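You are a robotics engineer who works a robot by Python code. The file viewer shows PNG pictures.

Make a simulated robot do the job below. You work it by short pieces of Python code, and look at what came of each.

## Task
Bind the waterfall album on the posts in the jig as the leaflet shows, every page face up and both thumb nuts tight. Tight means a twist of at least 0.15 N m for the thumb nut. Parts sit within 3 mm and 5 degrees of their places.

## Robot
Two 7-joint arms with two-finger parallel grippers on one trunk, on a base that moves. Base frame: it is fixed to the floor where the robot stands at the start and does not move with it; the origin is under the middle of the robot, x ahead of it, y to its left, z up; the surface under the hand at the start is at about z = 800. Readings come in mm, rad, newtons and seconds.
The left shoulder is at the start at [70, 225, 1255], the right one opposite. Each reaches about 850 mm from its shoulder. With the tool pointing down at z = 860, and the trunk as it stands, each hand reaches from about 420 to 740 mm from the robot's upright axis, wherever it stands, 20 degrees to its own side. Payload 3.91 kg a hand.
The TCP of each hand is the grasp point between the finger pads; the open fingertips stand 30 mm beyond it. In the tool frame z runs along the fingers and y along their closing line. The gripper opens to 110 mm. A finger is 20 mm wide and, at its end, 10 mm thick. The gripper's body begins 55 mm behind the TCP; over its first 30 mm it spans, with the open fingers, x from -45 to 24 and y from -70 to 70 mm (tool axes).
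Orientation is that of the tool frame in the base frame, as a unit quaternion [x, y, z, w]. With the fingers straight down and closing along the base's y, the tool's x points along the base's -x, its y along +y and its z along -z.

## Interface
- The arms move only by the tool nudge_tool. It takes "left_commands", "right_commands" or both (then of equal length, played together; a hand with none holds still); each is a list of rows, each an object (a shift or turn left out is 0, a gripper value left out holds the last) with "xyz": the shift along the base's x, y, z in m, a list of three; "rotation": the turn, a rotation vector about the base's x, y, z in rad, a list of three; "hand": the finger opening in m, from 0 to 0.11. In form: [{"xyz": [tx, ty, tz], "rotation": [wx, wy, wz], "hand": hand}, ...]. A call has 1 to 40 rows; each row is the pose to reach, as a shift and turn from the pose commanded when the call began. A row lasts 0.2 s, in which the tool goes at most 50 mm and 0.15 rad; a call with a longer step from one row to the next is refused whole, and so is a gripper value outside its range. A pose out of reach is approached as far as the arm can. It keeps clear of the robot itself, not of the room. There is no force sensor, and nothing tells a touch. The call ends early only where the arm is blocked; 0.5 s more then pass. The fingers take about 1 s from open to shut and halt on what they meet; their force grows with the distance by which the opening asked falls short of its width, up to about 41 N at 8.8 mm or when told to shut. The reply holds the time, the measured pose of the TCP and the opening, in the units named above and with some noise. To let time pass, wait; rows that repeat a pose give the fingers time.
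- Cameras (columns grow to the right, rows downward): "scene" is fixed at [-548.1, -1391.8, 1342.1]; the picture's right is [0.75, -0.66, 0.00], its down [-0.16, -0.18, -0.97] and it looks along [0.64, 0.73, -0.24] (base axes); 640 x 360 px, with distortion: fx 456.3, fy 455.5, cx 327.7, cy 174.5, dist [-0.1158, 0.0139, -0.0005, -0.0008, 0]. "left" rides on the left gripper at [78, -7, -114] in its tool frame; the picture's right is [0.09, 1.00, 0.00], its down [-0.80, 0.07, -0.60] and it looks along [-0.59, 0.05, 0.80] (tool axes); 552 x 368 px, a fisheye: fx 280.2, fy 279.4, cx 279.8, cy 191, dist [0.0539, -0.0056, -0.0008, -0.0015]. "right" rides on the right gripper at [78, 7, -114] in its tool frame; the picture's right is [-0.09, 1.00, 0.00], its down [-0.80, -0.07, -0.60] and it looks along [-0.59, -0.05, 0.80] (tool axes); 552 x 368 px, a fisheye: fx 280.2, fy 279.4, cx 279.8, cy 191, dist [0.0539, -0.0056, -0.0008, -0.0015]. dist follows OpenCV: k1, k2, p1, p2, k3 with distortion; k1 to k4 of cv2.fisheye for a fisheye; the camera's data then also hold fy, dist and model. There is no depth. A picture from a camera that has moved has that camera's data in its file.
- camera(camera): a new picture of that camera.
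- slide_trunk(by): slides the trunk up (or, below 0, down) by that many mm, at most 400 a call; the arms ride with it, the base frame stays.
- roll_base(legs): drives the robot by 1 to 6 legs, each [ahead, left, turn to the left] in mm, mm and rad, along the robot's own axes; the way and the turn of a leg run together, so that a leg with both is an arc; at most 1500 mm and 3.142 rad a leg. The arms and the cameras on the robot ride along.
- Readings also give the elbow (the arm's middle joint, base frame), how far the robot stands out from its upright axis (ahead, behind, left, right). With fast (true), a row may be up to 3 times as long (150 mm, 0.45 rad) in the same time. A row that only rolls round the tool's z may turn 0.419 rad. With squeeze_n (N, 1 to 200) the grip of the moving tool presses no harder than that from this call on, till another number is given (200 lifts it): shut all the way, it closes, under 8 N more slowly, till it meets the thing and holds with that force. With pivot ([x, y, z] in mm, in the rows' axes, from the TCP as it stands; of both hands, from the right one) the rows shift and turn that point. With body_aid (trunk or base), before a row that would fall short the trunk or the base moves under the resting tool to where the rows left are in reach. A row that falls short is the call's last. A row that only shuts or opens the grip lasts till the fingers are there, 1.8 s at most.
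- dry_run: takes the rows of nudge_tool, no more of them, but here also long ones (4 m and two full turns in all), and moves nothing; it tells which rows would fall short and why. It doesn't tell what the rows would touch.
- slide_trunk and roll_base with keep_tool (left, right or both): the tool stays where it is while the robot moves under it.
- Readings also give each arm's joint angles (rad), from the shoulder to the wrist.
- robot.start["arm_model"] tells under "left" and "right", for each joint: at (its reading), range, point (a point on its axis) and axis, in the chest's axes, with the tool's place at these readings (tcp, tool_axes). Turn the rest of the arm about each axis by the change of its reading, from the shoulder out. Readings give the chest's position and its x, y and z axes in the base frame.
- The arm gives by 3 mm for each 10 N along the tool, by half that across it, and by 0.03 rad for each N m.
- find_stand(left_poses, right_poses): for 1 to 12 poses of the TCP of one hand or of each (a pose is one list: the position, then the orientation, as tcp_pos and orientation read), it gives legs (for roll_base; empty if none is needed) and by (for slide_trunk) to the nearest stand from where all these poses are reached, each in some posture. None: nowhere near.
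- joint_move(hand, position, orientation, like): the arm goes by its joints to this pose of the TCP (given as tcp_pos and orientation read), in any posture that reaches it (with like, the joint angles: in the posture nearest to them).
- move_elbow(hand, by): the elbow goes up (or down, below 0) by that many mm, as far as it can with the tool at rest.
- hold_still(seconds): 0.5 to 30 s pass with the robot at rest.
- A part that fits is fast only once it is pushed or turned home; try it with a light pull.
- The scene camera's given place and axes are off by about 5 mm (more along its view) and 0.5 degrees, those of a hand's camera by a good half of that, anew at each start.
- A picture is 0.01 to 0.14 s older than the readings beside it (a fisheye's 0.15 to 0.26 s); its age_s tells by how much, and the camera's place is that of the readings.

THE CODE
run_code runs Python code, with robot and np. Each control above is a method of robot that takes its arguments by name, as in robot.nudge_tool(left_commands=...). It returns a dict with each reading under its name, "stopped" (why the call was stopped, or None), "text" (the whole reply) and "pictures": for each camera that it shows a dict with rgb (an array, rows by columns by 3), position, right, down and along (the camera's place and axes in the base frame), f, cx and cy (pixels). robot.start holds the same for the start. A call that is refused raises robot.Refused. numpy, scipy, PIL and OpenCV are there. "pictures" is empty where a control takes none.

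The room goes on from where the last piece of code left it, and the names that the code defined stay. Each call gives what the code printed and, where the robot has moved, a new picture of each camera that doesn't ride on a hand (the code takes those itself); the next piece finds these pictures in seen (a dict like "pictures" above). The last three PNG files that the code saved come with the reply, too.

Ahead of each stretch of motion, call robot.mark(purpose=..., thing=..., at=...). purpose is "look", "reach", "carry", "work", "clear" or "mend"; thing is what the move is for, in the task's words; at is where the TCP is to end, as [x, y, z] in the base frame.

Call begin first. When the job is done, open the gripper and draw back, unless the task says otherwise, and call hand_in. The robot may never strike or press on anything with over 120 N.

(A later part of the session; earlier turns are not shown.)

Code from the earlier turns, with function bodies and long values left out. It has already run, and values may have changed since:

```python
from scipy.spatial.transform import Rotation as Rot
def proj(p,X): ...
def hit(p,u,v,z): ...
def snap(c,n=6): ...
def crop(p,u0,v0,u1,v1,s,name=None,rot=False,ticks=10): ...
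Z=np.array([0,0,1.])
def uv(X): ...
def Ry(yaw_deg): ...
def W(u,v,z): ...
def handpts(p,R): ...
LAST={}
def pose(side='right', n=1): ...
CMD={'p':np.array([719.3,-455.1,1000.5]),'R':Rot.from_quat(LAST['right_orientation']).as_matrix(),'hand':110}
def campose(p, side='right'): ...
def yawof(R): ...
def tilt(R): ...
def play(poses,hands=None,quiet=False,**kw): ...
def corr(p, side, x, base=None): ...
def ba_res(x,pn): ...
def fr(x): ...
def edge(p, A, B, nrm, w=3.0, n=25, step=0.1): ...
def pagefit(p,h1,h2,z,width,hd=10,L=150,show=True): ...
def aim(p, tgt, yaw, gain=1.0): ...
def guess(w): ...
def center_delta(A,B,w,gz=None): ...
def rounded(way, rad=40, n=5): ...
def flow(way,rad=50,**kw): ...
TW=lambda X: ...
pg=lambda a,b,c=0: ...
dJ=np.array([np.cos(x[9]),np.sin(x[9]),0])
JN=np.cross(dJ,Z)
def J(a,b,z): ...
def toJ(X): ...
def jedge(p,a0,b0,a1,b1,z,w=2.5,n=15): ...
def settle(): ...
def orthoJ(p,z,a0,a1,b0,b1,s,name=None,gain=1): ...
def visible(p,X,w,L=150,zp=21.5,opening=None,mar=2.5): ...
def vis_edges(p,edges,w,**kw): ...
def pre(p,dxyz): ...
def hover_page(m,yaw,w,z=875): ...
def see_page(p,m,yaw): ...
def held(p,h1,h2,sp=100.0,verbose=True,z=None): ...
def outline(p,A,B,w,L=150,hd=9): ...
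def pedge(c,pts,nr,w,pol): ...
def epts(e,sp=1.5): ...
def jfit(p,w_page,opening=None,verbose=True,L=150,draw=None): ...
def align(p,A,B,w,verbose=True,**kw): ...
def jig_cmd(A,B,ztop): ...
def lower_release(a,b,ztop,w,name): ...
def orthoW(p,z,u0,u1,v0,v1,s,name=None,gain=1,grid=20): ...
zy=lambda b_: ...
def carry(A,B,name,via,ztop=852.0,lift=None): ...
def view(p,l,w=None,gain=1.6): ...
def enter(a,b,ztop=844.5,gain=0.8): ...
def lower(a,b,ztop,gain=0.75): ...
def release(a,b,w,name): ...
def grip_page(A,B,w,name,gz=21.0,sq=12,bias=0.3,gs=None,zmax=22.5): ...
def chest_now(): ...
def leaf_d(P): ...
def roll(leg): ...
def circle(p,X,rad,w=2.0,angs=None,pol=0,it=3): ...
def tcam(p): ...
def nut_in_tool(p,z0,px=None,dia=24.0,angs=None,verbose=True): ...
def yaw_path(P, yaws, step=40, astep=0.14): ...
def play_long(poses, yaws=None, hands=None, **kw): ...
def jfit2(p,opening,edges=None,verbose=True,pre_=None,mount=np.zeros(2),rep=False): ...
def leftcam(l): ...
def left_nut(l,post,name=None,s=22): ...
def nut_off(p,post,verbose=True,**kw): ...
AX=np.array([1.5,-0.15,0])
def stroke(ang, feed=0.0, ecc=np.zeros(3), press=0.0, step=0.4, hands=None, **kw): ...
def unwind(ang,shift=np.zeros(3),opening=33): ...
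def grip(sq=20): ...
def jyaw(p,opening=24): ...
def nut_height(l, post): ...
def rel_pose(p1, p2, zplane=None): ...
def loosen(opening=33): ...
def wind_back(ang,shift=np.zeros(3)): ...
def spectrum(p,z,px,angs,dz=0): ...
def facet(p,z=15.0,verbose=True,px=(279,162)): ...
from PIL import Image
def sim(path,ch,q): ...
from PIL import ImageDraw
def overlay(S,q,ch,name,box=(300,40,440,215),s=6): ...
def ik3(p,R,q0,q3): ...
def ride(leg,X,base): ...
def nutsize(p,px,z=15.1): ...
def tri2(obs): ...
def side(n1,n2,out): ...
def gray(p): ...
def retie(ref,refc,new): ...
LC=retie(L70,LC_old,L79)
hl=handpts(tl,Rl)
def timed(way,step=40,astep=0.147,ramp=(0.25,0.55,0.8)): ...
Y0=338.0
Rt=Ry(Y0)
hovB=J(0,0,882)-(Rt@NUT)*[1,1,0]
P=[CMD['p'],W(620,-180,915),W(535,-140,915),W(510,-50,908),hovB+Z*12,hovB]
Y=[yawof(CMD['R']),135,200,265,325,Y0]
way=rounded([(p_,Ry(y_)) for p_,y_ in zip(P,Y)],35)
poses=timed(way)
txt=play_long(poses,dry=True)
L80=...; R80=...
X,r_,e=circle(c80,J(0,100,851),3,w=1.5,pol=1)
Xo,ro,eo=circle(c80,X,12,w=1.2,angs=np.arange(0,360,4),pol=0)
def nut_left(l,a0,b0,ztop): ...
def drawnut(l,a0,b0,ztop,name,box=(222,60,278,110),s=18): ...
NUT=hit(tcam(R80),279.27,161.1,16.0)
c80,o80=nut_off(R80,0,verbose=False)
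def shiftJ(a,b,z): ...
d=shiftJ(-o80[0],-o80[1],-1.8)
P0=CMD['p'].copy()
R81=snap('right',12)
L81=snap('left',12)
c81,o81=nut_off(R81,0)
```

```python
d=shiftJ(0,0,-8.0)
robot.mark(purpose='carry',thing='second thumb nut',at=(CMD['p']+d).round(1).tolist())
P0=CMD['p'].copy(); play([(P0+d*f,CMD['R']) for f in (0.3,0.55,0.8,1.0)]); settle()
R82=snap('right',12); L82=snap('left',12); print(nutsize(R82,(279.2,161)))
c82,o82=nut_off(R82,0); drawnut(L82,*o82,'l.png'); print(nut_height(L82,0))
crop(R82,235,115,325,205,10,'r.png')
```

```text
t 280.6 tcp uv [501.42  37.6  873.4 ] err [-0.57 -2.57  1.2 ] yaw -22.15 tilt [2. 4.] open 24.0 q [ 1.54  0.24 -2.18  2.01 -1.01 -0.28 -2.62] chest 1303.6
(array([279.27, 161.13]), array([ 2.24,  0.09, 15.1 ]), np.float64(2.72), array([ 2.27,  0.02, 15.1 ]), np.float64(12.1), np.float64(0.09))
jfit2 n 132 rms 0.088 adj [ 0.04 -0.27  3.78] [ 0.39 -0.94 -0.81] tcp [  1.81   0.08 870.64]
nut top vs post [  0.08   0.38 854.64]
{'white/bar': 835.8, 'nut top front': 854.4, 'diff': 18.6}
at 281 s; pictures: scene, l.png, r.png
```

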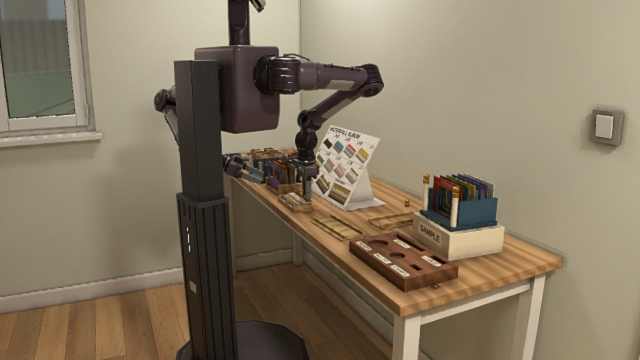

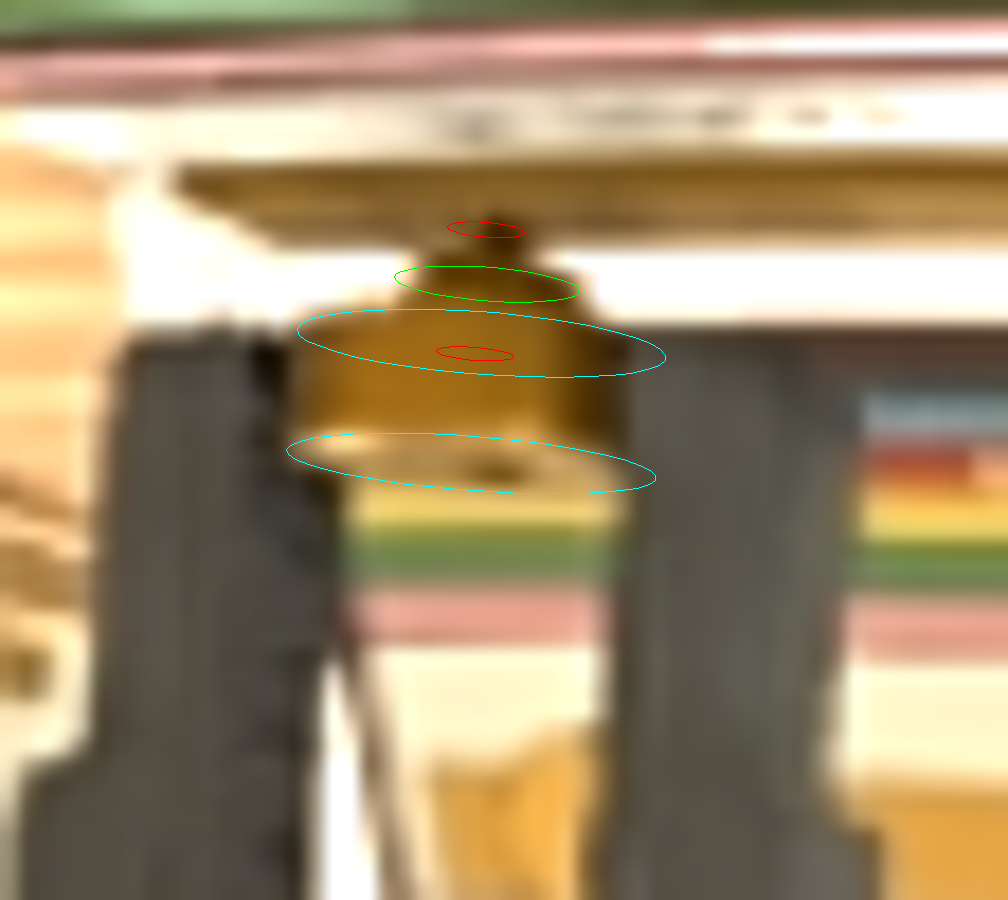

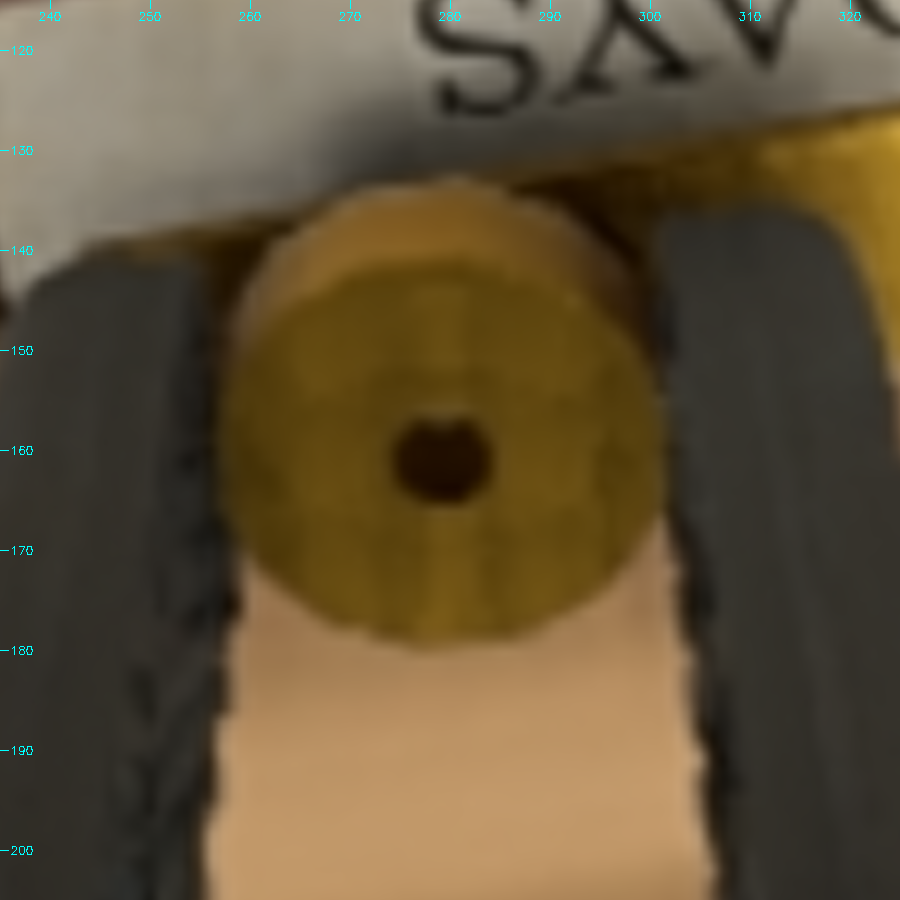

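```python
robot.mark(purpose='work',thing='right thumb nut',at=(CMD['p']-Z*2).round(1).tolist())
ecc=(NUT-AX)*[1,1,0]; print(ecc)
stroke(-5.5,feed=1.1,ecc=ecc,press=1.0); settle()
R83=snap('right',12); L83=snap('left',12); print(nutsize(R83,(279.2,161))); facet(R83)
print(nut_height(L83,0)); drawnut(L83,0,0.4,853.6,'l.png')
Image.fromarray(np.clip(R83['rgb']*1.2,0,255).astype(np.uint8)).resize((1104,736),Image.LANCZOS).save('r.png')
```

```text
[0.23 0.19 0.  ]
t 284.5 rows 15 err [-0.56 -5.03  1.5 ] yaw 22.73 cmd yaw 22.87 tilt [-3. -4.] open 22.4 q [ 1.28  0.37 -1.9   1.98 -1.27 -0.41  2.77] [0.349, -6.109]
(array([279.33, 162.63]), array([ 1.3 ,  0.04, 15.1 ]), np.float64(2.7), array([ 0.46,  0.15, 15.1 ]), np.float64(11.65), np.float64(0.11))
hole px [279.33 162.64] facet phase (deg, amp) far/near [(24.8, 0.079), (23.1, 0.091)]
{'white/bar': 835.8, 'nut top front': 853.1, 'diff': 17.3}
at 285 s; pictures: scene, l.png, r.png
```

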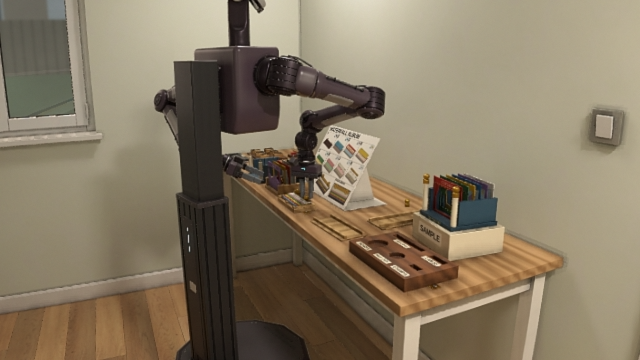

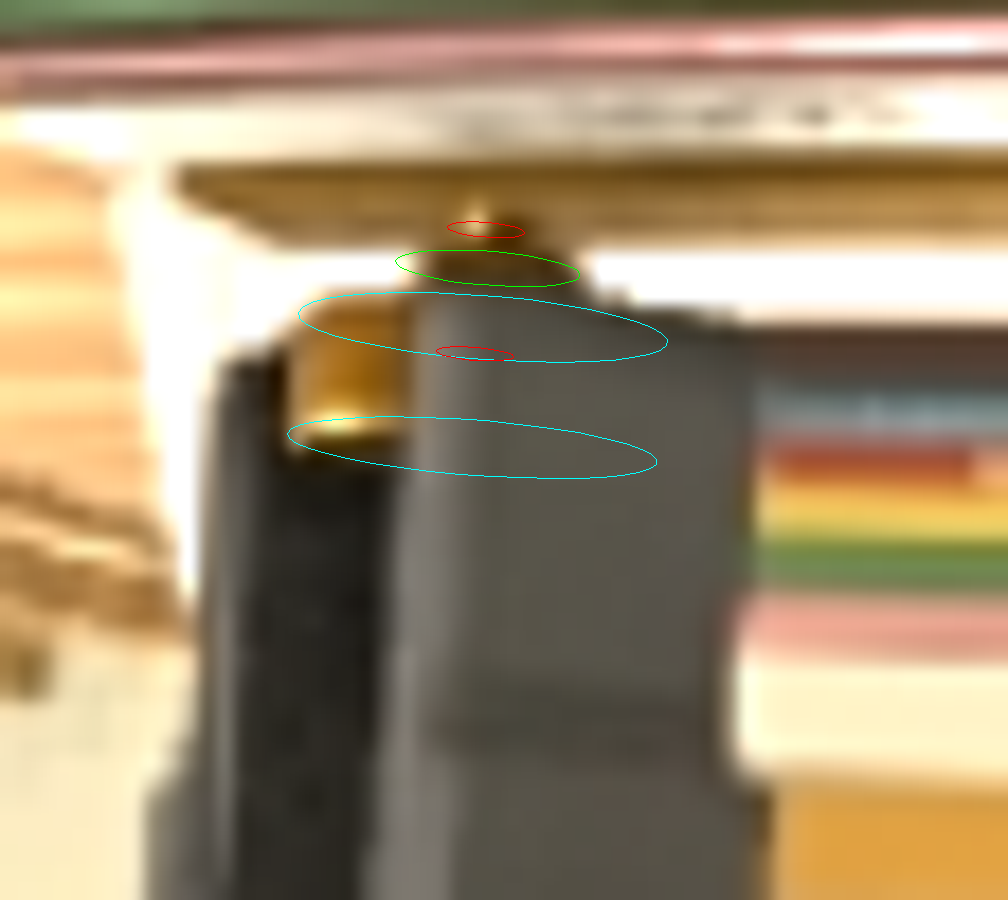

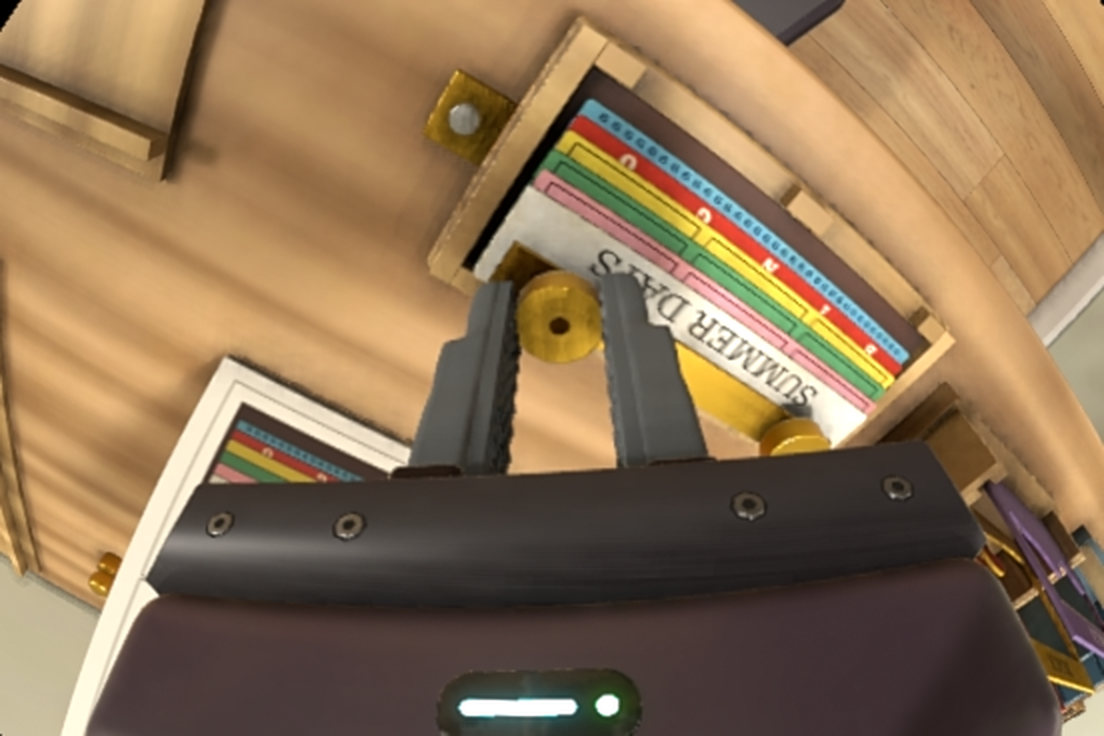

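```python
R84=loosen(); L84=snap('left',10)
def centre_off(p,z=15.5,px=(279,162)):
    q=tcam(p); Xh,rh,eh=circle(q,hit(q,*px,z),3,w=2.5,pol=1); Xh,rh,eh=circle(q,Xh,2.8,w=1.0,pol=1); X,rad,e=circle(q,Xh,12,w=1.2,angs=np.arange(100,261,3),pol=0)
    print('hole px',proj(q,Xh).round(2),'tool',Xh.round(2),'r',round(rh,2),'rim r',round(rad,2)); return CMD['R']@((Xh-AX)*[1,1,0])
off=centre_off(R84); print('shift to centre (uv)',uv(off), LAST['right_opening']); print(nut_height(L84,0))
try:
    c84=jfit2(R84,34,pre_=np.array([0.5,-2,0])); t,R=campose(c84); print('axis at',toJ(t+R@(AX+[0,0,15.5])))
except Exception as e: print(e)
crop(R84,235,115,325,205,10,'r.png'); drawnut(L84,0,0.4,853.3,'l.png')
```

```text
hole px [276.86 161.07] tool [ 2.15 -1.22 15.5 ] r 2.73 rim r 12.56
shift to centre (uv) [ 0.15 -1.24  0.  ] 33.7
{'white/bar': 835.7, 'nut top front': 853.0, 'diff': 17.3}
jfit2 n 135 rms 0.109 adj [-0.41 -0.3   1.15] [ 1.28 -2.42  0.52] tcp [  0.97   2.57 869.99]
axis at [ -0.12   1.49 854.5 ]
at 286 s; pictures: scene, r.png, l.png
```

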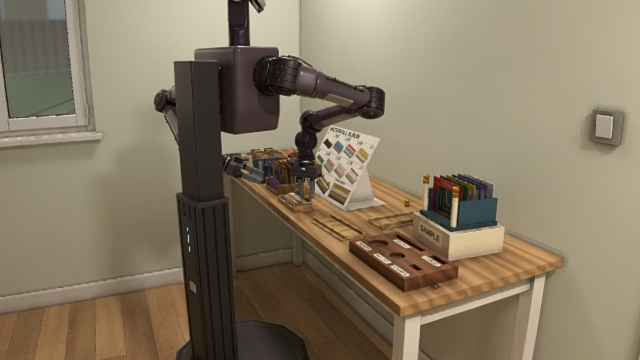

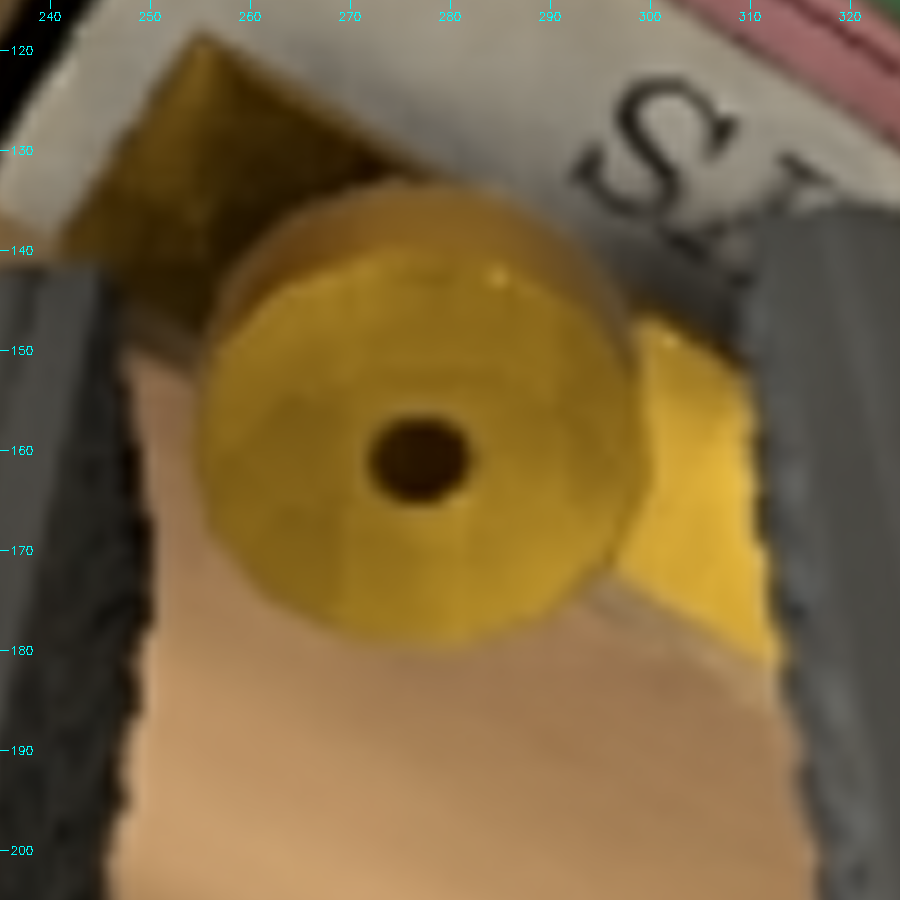

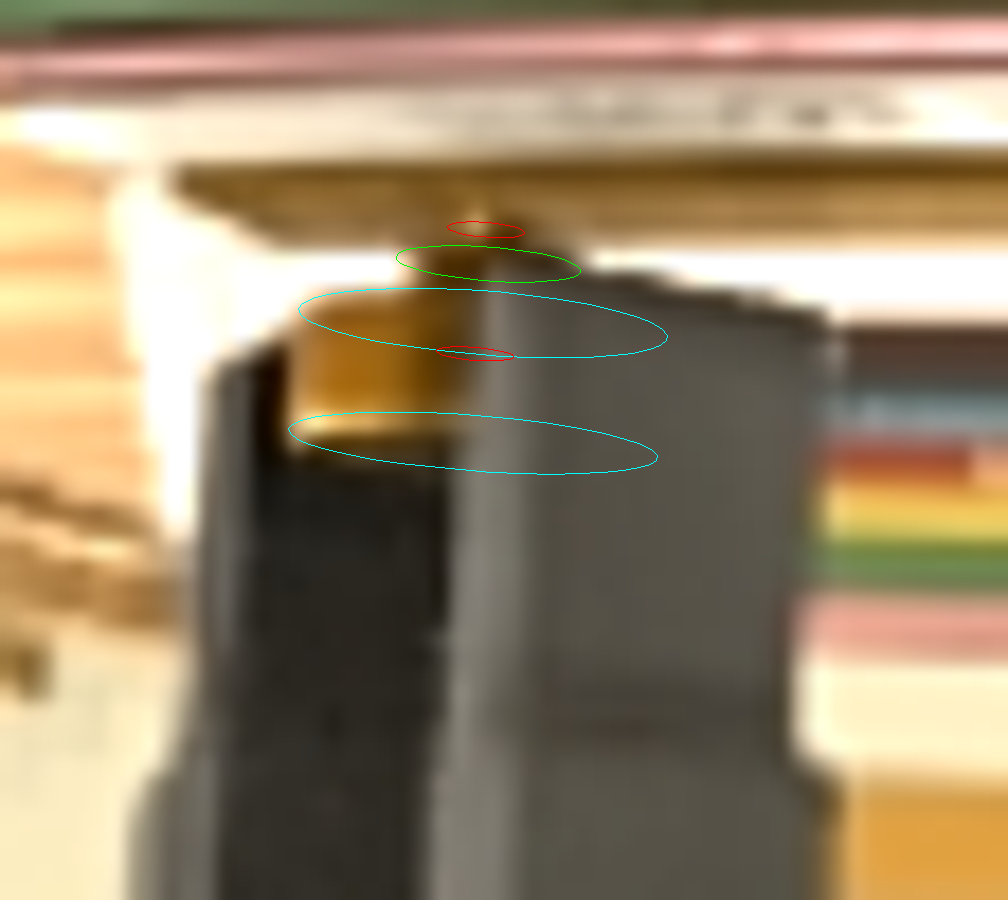

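```python
robot.mark(purpose='work',thing='right thumb nut',at=(CMD['p']-Z*1).round(1).tolist())
wind_back(5.5,shiftJ(0.1,-0.8,-0.3)); settle()
R85=snap('right',10); L85=snap('left',12)
off=centre_off(R85,16); print('shift to centre (uv)',uv(off)); print(nut_height(L85,0))
c85=jfit2(R85,34,pre_=np.array([0.5,-2,0])); t,R=campose(c85); print('axis at',toJ(t+R@(AX+[0,0,15.5])))
crop(R85,235,115,325,205,10,'r.png'); drawnut(L85,0,0.4,853.3,'l.png')
```

```text
t 289.7 err [ 1.66 -2.86  0.4 ] yaw -21.9 open 33.7 q [ 1.69  0.11 -2.35  2.02 -0.82 -0.2  -2.54]
hole px [278.29 159.3 ] tool [ 2.89 -0.38 16.  ] r 2.76 rim r 12.32
shift to centre (uv) [-1.41 -0.07  0.  ]
{'white/bar': 835.8, 'nut top front': 854.0, 'diff': 18.2}
jfit2 n 130 rms 0.089 adj [-0.3  -0.33  2.93] [ 0.14 -3.44  0.29] tcp [  2.99   0.4  869.98]
axis at [  1.48   0.43 854.48]
at 290 s; pictures: scene, r.png, l.png
```

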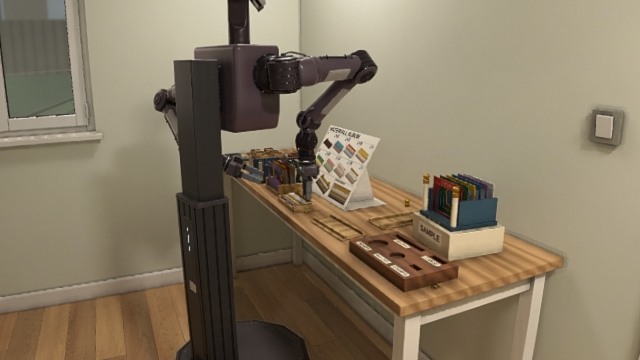

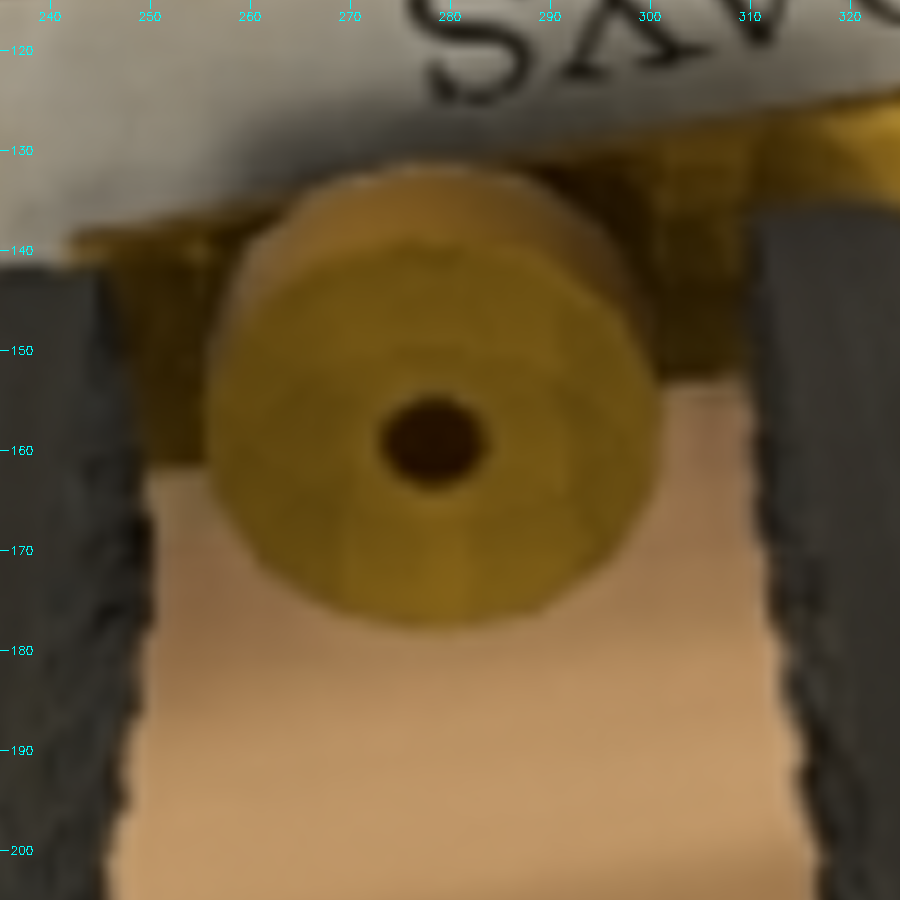

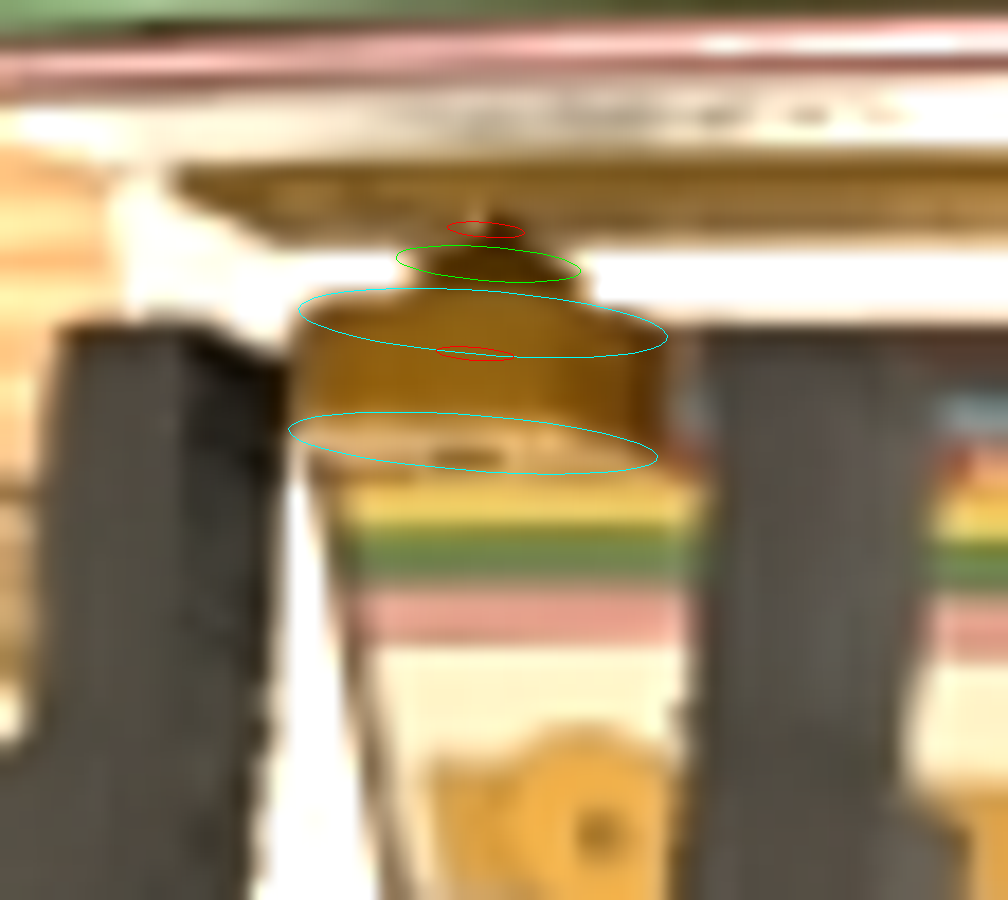

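```python
def regrip(off,sq=20):
    P1_=CMD['p']+off*[1,1,0]
    play([(P1_,CMD['R']),(P1_,CMD['R'])],hands=[0,0],squeeze_n=sq,quiet=True); print('grip',LAST['right_opening'])
regrip(off*0.85)
stroke(-5.5,feed=0.7,press=0.5); settle()
R86=snap('right',10); L86=snap('left',10); centre_off(R86,16); print(LAST['right_opening'])
R87=loosen(); off=centre_off(R87,16); print('shift to centre (uv)',uv(off))
c87=jfit2(R87,34,pre_=np.array([0.5,-2,0])); t,R=campose(c87); print('axis at',toJ(t+R@(AX+[0,0,15.5])))
L87=snap('left',10); drawnut(L87,0,0.4,853.3,'l.png')
```

```text
grip 22.7
t 294.6 rows 15 err [-0.61 -3.03  0.1 ] yaw 22.96 cmd yaw 22.87 tilt [ 1. -2.] open 22.6 q [ 1.24  0.38 -1.87  1.97 -1.29 -0.45  2.74] [0.349, -6.109]
hole px [279.23 163.21] tool [ 0.41 -0.1  16.  ] r 2.77 rim r 12.19
22.6
hole px [276.6  162.51] tool [ 0.97 -1.47 16.  ] r 2.73 rim r 12.6
shift to centre (uv) [ 1.23 -0.71  0.  ]
jfit2 n 128 rms 0.102 adj [ 0.16 -0.1   2.18] [ 1.85 -0.66  0.04] tcp [  0.5    2.45 867.37]
axis at [ -0.58   1.41 851.87]
at 297 s; pictures: scene, l.png
```

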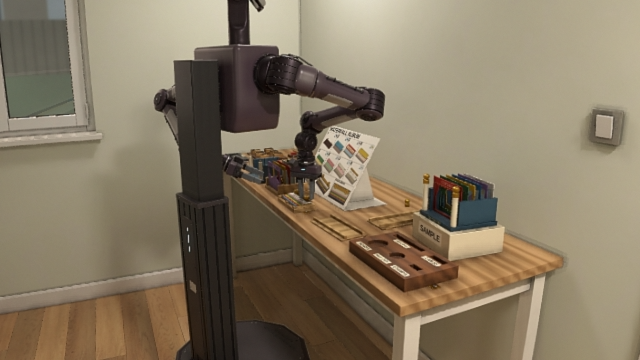

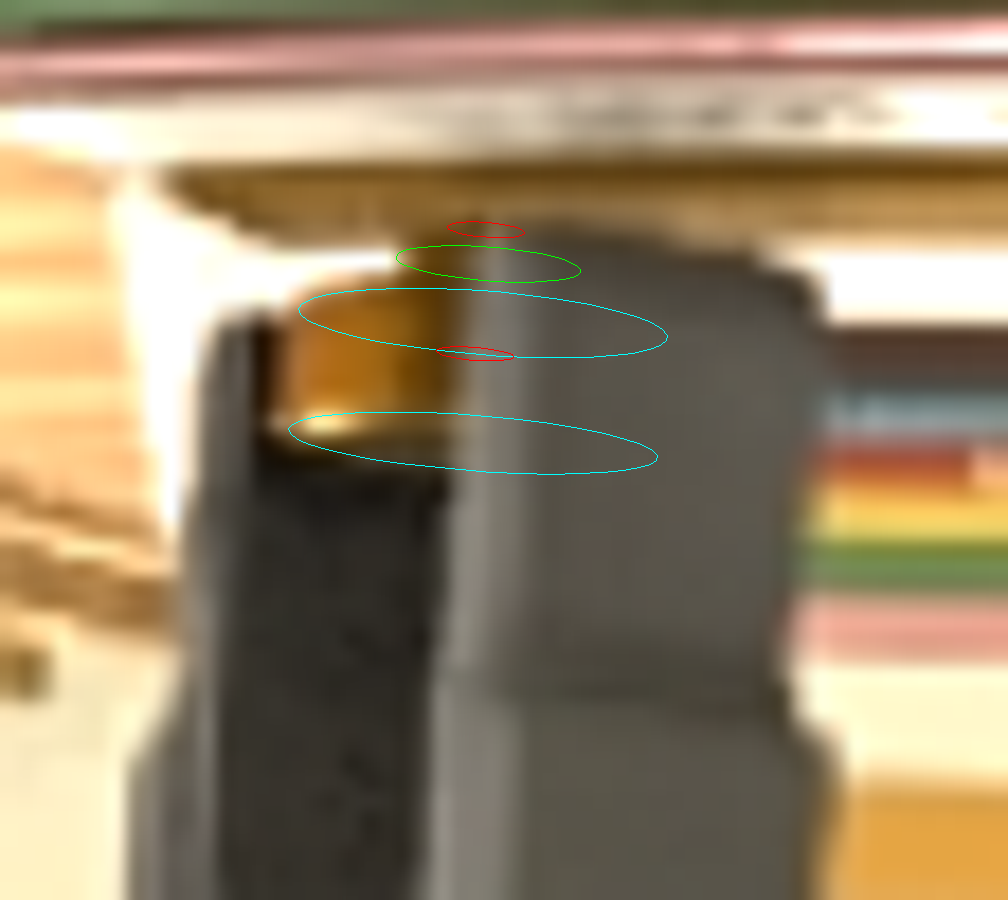

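```python
def back_and_see(shift,ang=5.5,ztop=853):
    global Rk,Lk
    wind_back(ang,shift); settle()
    Rk=snap('right',10); Lk=snap('left',14)
    h=nut_height(Lk,0); print(h)
    c=jfit2(Rk,34,pre_=np.array([0.5,-2,0])); t,R=campose(c); zt=toJ(t)[2]-(836+h['diff']); print('axis at',toJ(t+R@(AX+[0,0,15.5])),'nut top in tool z',round(zt,2))
    off=centre_off(Rk,float(np.clip(zt,13,18))); print('shift to centre (uv)',uv(off)); drawnut(Lk,0,0.4,835.8+h['diff'],'l.png'); return off
off=back_and_see(shiftJ(0,-0.4,1.1))
```

```text
t 299.9 err [-1.05 -2.13 -1.9 ] yaw -21.79 open 33.6 q [ 1.66  0.14 -2.31  2.02 -0.86 -0.21 -2.56]
{'white/bar': 835.7, 'nut top front': 853.2, 'diff': 17.5}
jfit2 n 130 rms 0.09 adj [-0.48 -0.39  4.97] [ 1.25 -3.42 -0.8 ] tcp [  0.65  -0.77 867.39]
axis at [ -0.94  -0.76 851.9 ] nut top in tool z 13.89
hole px [280.64 163.68] tool [ 1.31  0.74 13.89] r 2.73 rim r 12.15
shift to centre (uv) [0.29 0.86 0.  ]
at 300 s; pictures: scene, l.png
```

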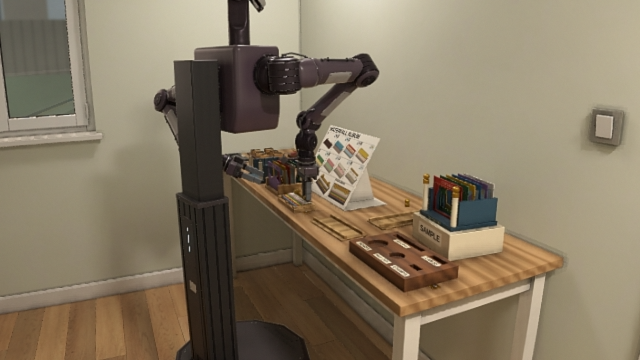

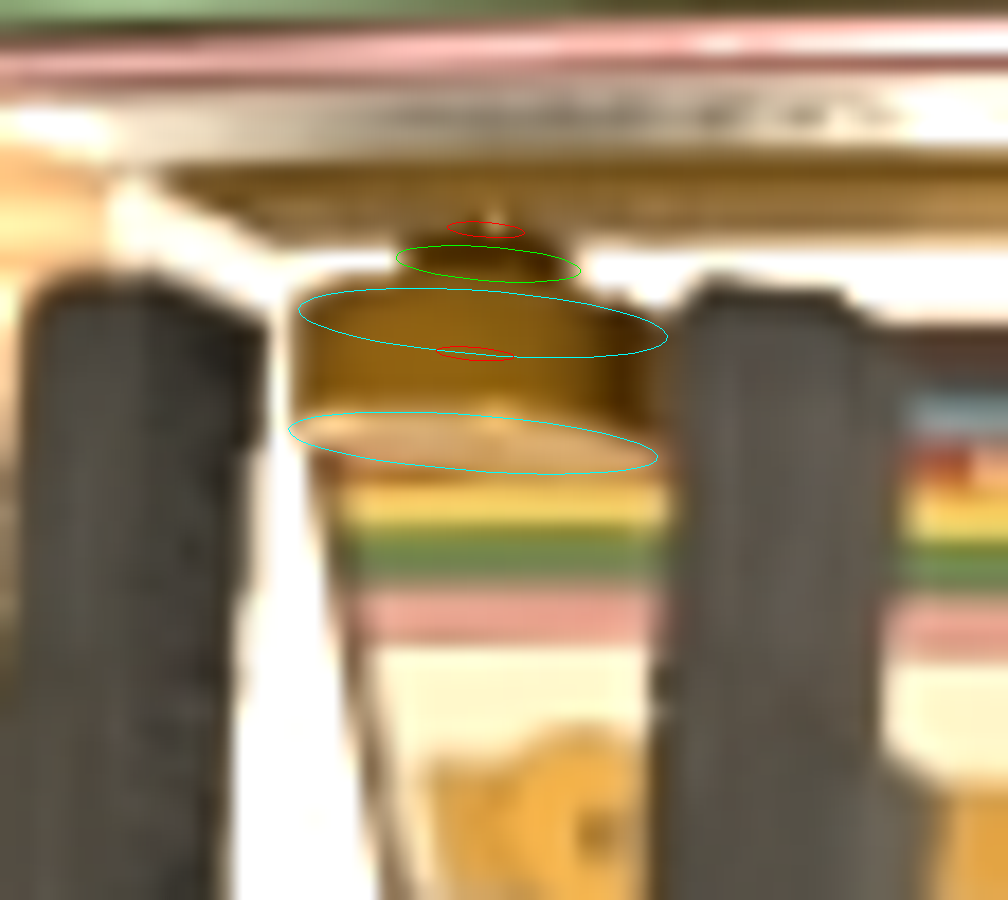

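```python
def regrip(off,sq=20,dz=0.0):
    P1_=CMD['p']+off*[1,1,0]+Z*dz
    play([(P1_,CMD['R']),(P1_,CMD['R'])],hands=[0,0],squeeze_n=sq,quiet=True); print('grip',LAST['right_opening'])
regrip(off*0.5,dz=0.8)
stroke(-5.5,feed=0.7)
play([(CMD['p'],CMD['R'])],hands=[33],quiet=True)
off=back_and_see(shiftJ(0,0,0.4))
```

```text
grip 22.6
t 304.9 rows 15 err [-0.61 -2.81  0.2 ] yaw 22.96 cmd yaw 22.87 tilt [-4. -0.] open 22.6 q [ 1.27  0.38 -1.9   1.98 -1.26 -0.42  2.75] [0.349, -6.109]
t 309.0 err [-0.45 -3.39  0.7 ] yaw -21.79 open 33.6 q [ 1.68  0.11 -2.33  2.03 -0.83 -0.2  -2.54]
{'white/bar': 835.7, 'nut top front': 852.2, 'diff': 16.5}
jfit2 n 132 rms 0.085 adj [-0.15 -0.48  4.26] [ 0.66 -2.63 -0.12] tcp [  0.23   0.37 869.62]
axis at [ -1.29   0.36 854.12] nut top in tool z 17.12
hole px [279.09 162.03] tool [ 0.49 -0.17 17.12] r 2.75 rim r 12.2
shift to centre (uv) [ 1.   -0.14  0.  ]
at 310 s; pictures: scene, l.png
```

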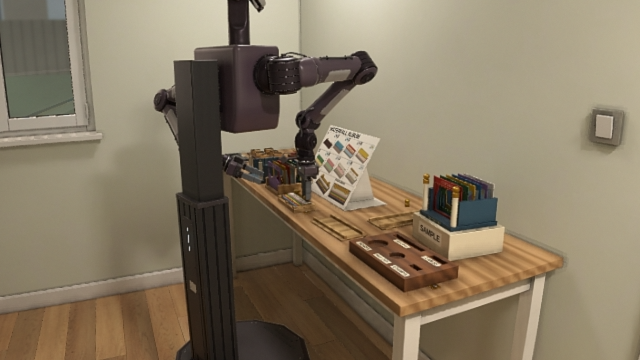

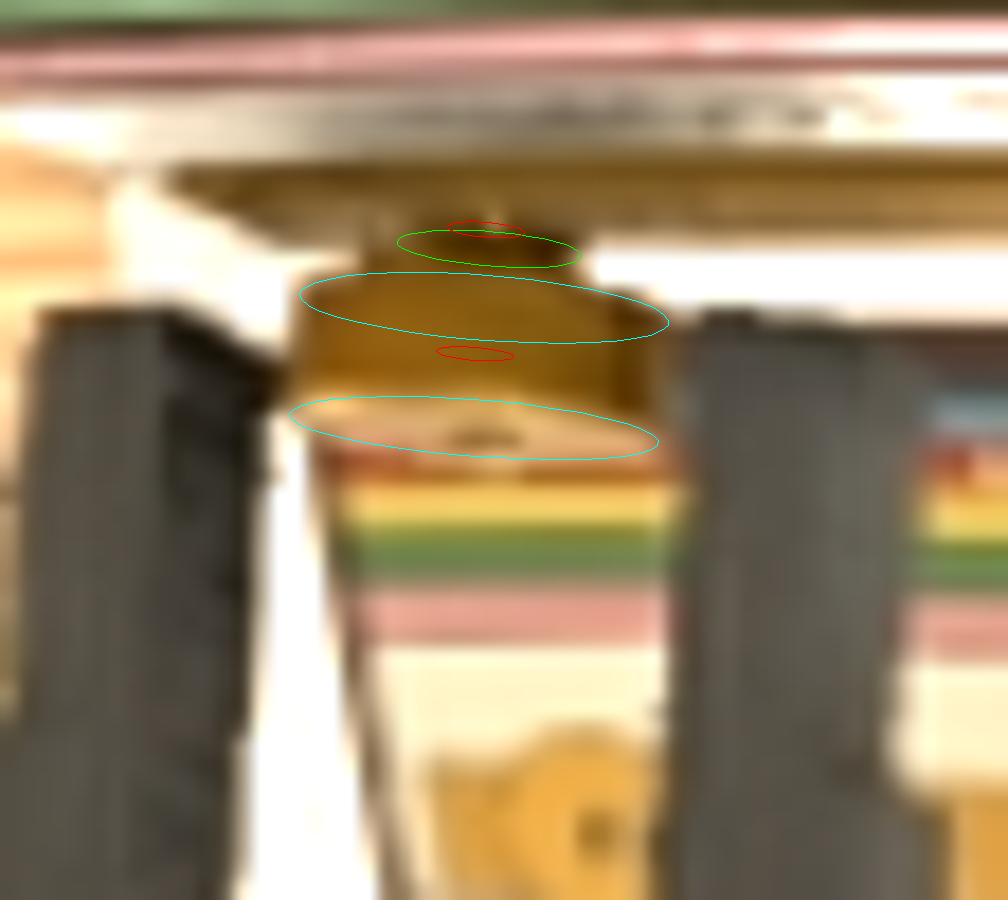

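```python
regrip(off*0.6,dz=-0.8)
stroke(-5.5,feed=0.7)
play([(CMD['p'],CMD['R'])],hands=[33],quiet=True)
off=back_and_see(shiftJ(0,0,0.0))
```

```text
grip 22.6
t 313.9 rows 15 err [ 0.32 -1.89  0.4 ] yaw 23.07 cmd yaw 22.87 tilt [-3.  1.] open 22.3 q [ 1.24  0.39 -1.87  1.97 -1.29 -0.45  2.73] [0.349, -6.109]
t 318.0 err [-0.32 -2.59  0.4 ] yaw -21.79 open 33.6 q [ 1.66  0.14 -2.3   2.03 -0.87 -0.21 -2.56]
{'white/bar': 835.75, 'nut top front': 851.9, 'diff': 16.15}
jfit2 n 130 rms 0.09 adj [-0.17 -0.74  4.22] [ 2.26 -3.39 -0.09] tcp [  1.29   0.05 867.3 ]
axis at [ -0.26   0.07 851.8 ] nut top in tool z 15.15
hole px [279.18 161.94] tool [ 1.71 -0.01 15.15] r 2.75 rim r 12.25
shift to centre (uv) [-0.19  0.17  0.  ]
at 319 s; pictures: scene, l.png
```

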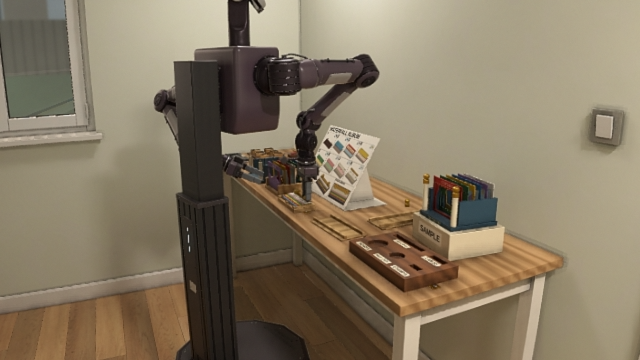

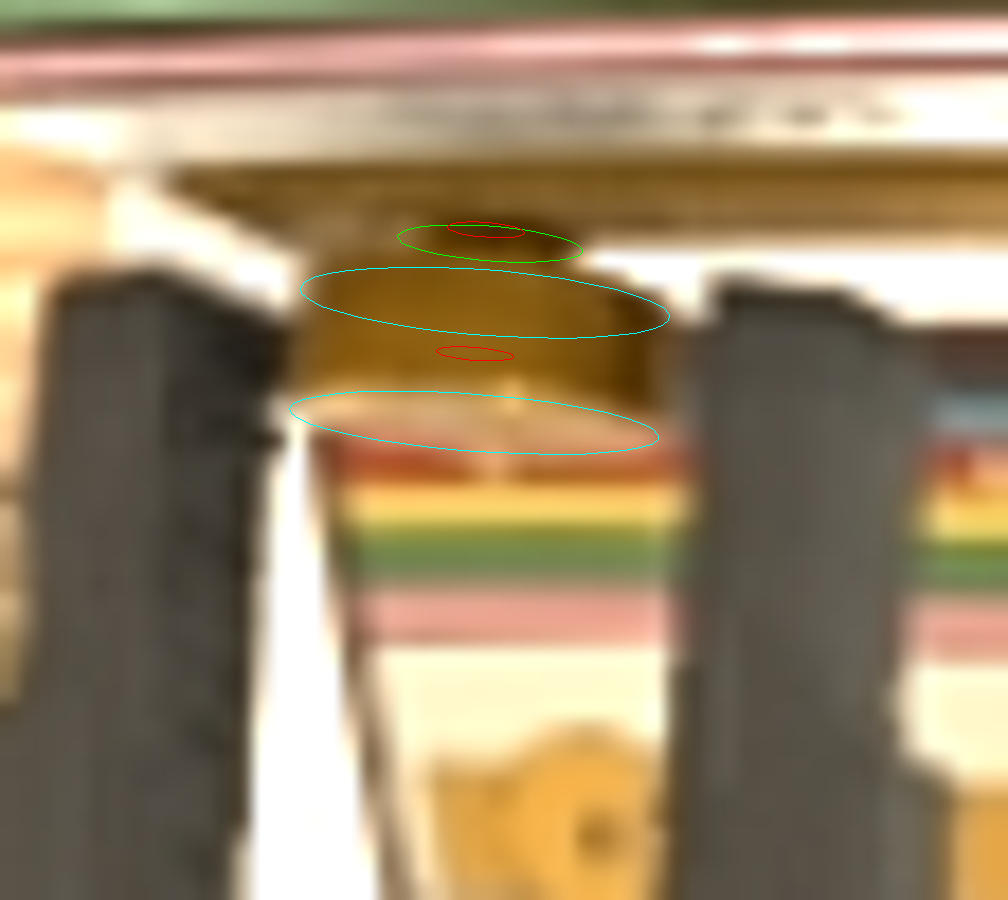

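```python
grip(20)
Ra=snap('right',4)
stroke(-5.5,feed=0.6); settle()
R88=snap('right',12); facet(R88); print('open',LAST['right_opening']); print('earlier strokes:'); facet(R86); facet(R83)
L88=snap('left',12); drawnut(L88,0,0.4,851.2,'l.png'); crop(R88,245,125,315,190,10,'r1.png'); crop(R86,245,125,315,190,10,'r2.png'); side('r1.png','r2.png','r.png')
```

```text
grip 22.8
t 323.6 rows 15 err [ 0.58 -1.72  1.1 ] yaw 23.07 cmd yaw 22.87 tilt [4. 0.] open 23.8 q [ 1.26  0.38 -1.9   1.97 -1.27 -0.44  2.75] [0.349, -6.109]
hole px [279.2  160.08] facet phase (deg, amp) far/near [(15.6, 0.14), (15.5, 0.12)]
open 23.8
earlier strokes:
hole px [279.23 163.22] facet phase (deg, amp) far/near [(6.3, 0.075), (4.3, 0.131)]
hole px [279.33 162.64] facet phase (deg, amp) far/near [(24.8, 0.079), (23.1, 0.091)]
at 324 s; pictures: scene, l.png, r.png
```

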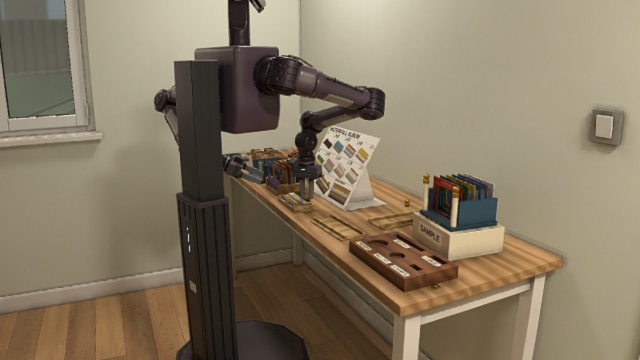

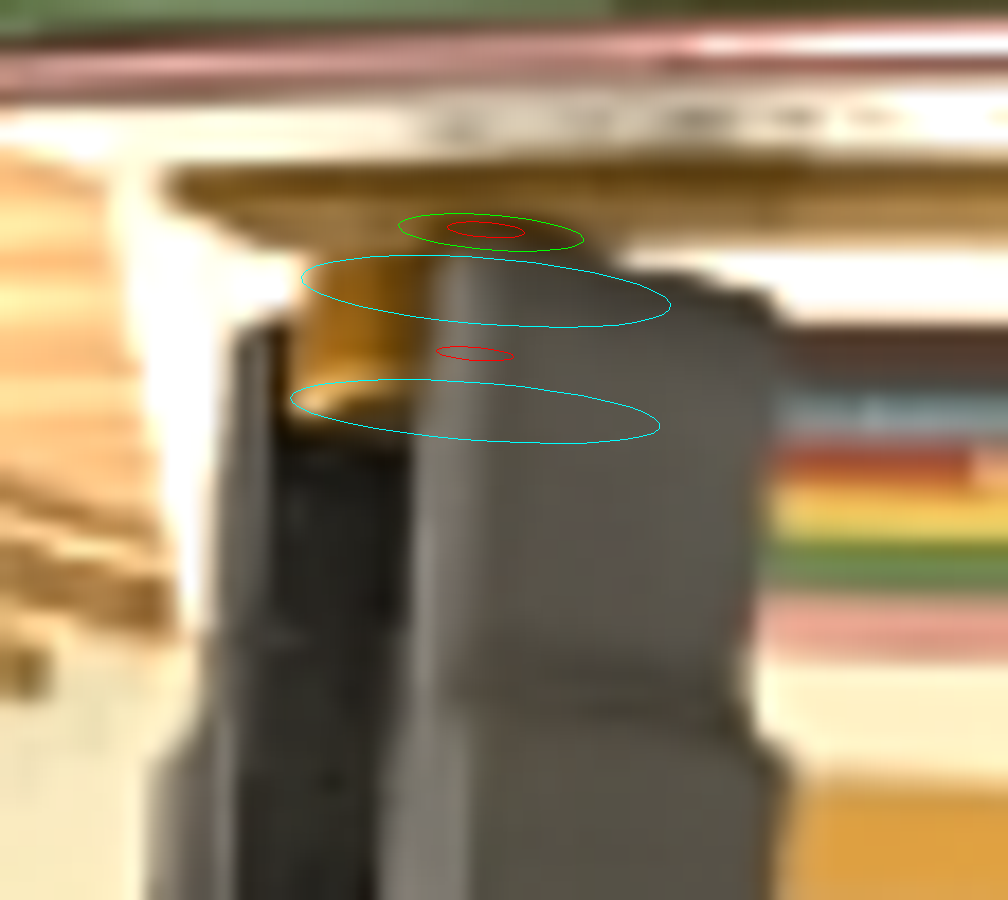

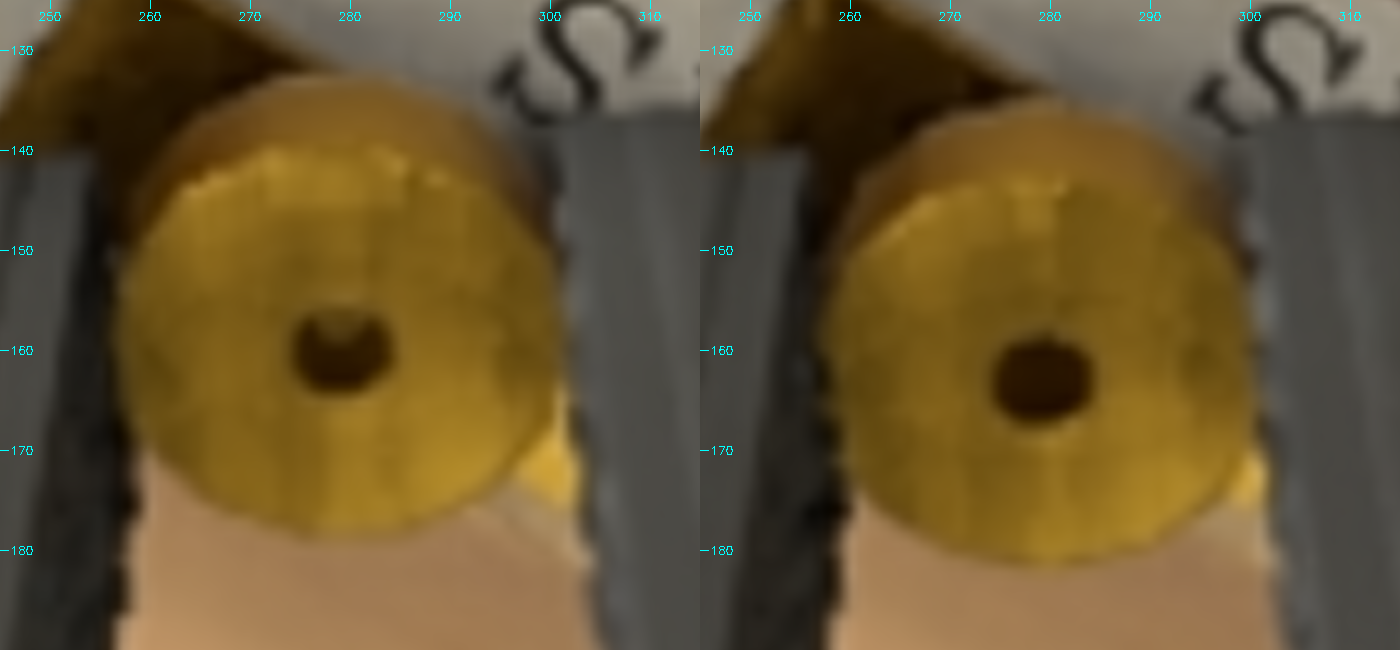

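```python
y0=yawof(pose()[1])
stroke(-0.25,step=0.065,hands={0:0},squeeze_n=24); settle()
R89=snap('right',14); facet(R89); print('open',LAST['right_opening'],'turned',yawof(pose()[1])-y0)
L89=snap('left',12); drawnut(L89,0,0.4,851.2,'l.png'); crop(R88,245,125,315,190,10,'r1.png'); crop(R89,245,125,315,190,10,'r2.png'); side('r1.png','r2.png','r.png')
```

```text
t 325.2 rows 4 err [ 0.66 -2.01  0.8 ] yaw 8.83 cmd yaw 8.55 tilt [0. 0.] open 23.9 q [ 1.23  0.39 -1.86  1.97 -1.3  -0.45  2.98] [0.0, -6.283]
hole px [279.19 160.4 ] facet phase (deg, amp) far/near [(25.0, 0.119), (2.4, 0.108)]
open 23.8 turned -14.35146879113259
at 326 s; pictures: scene, l.png, r.png
```

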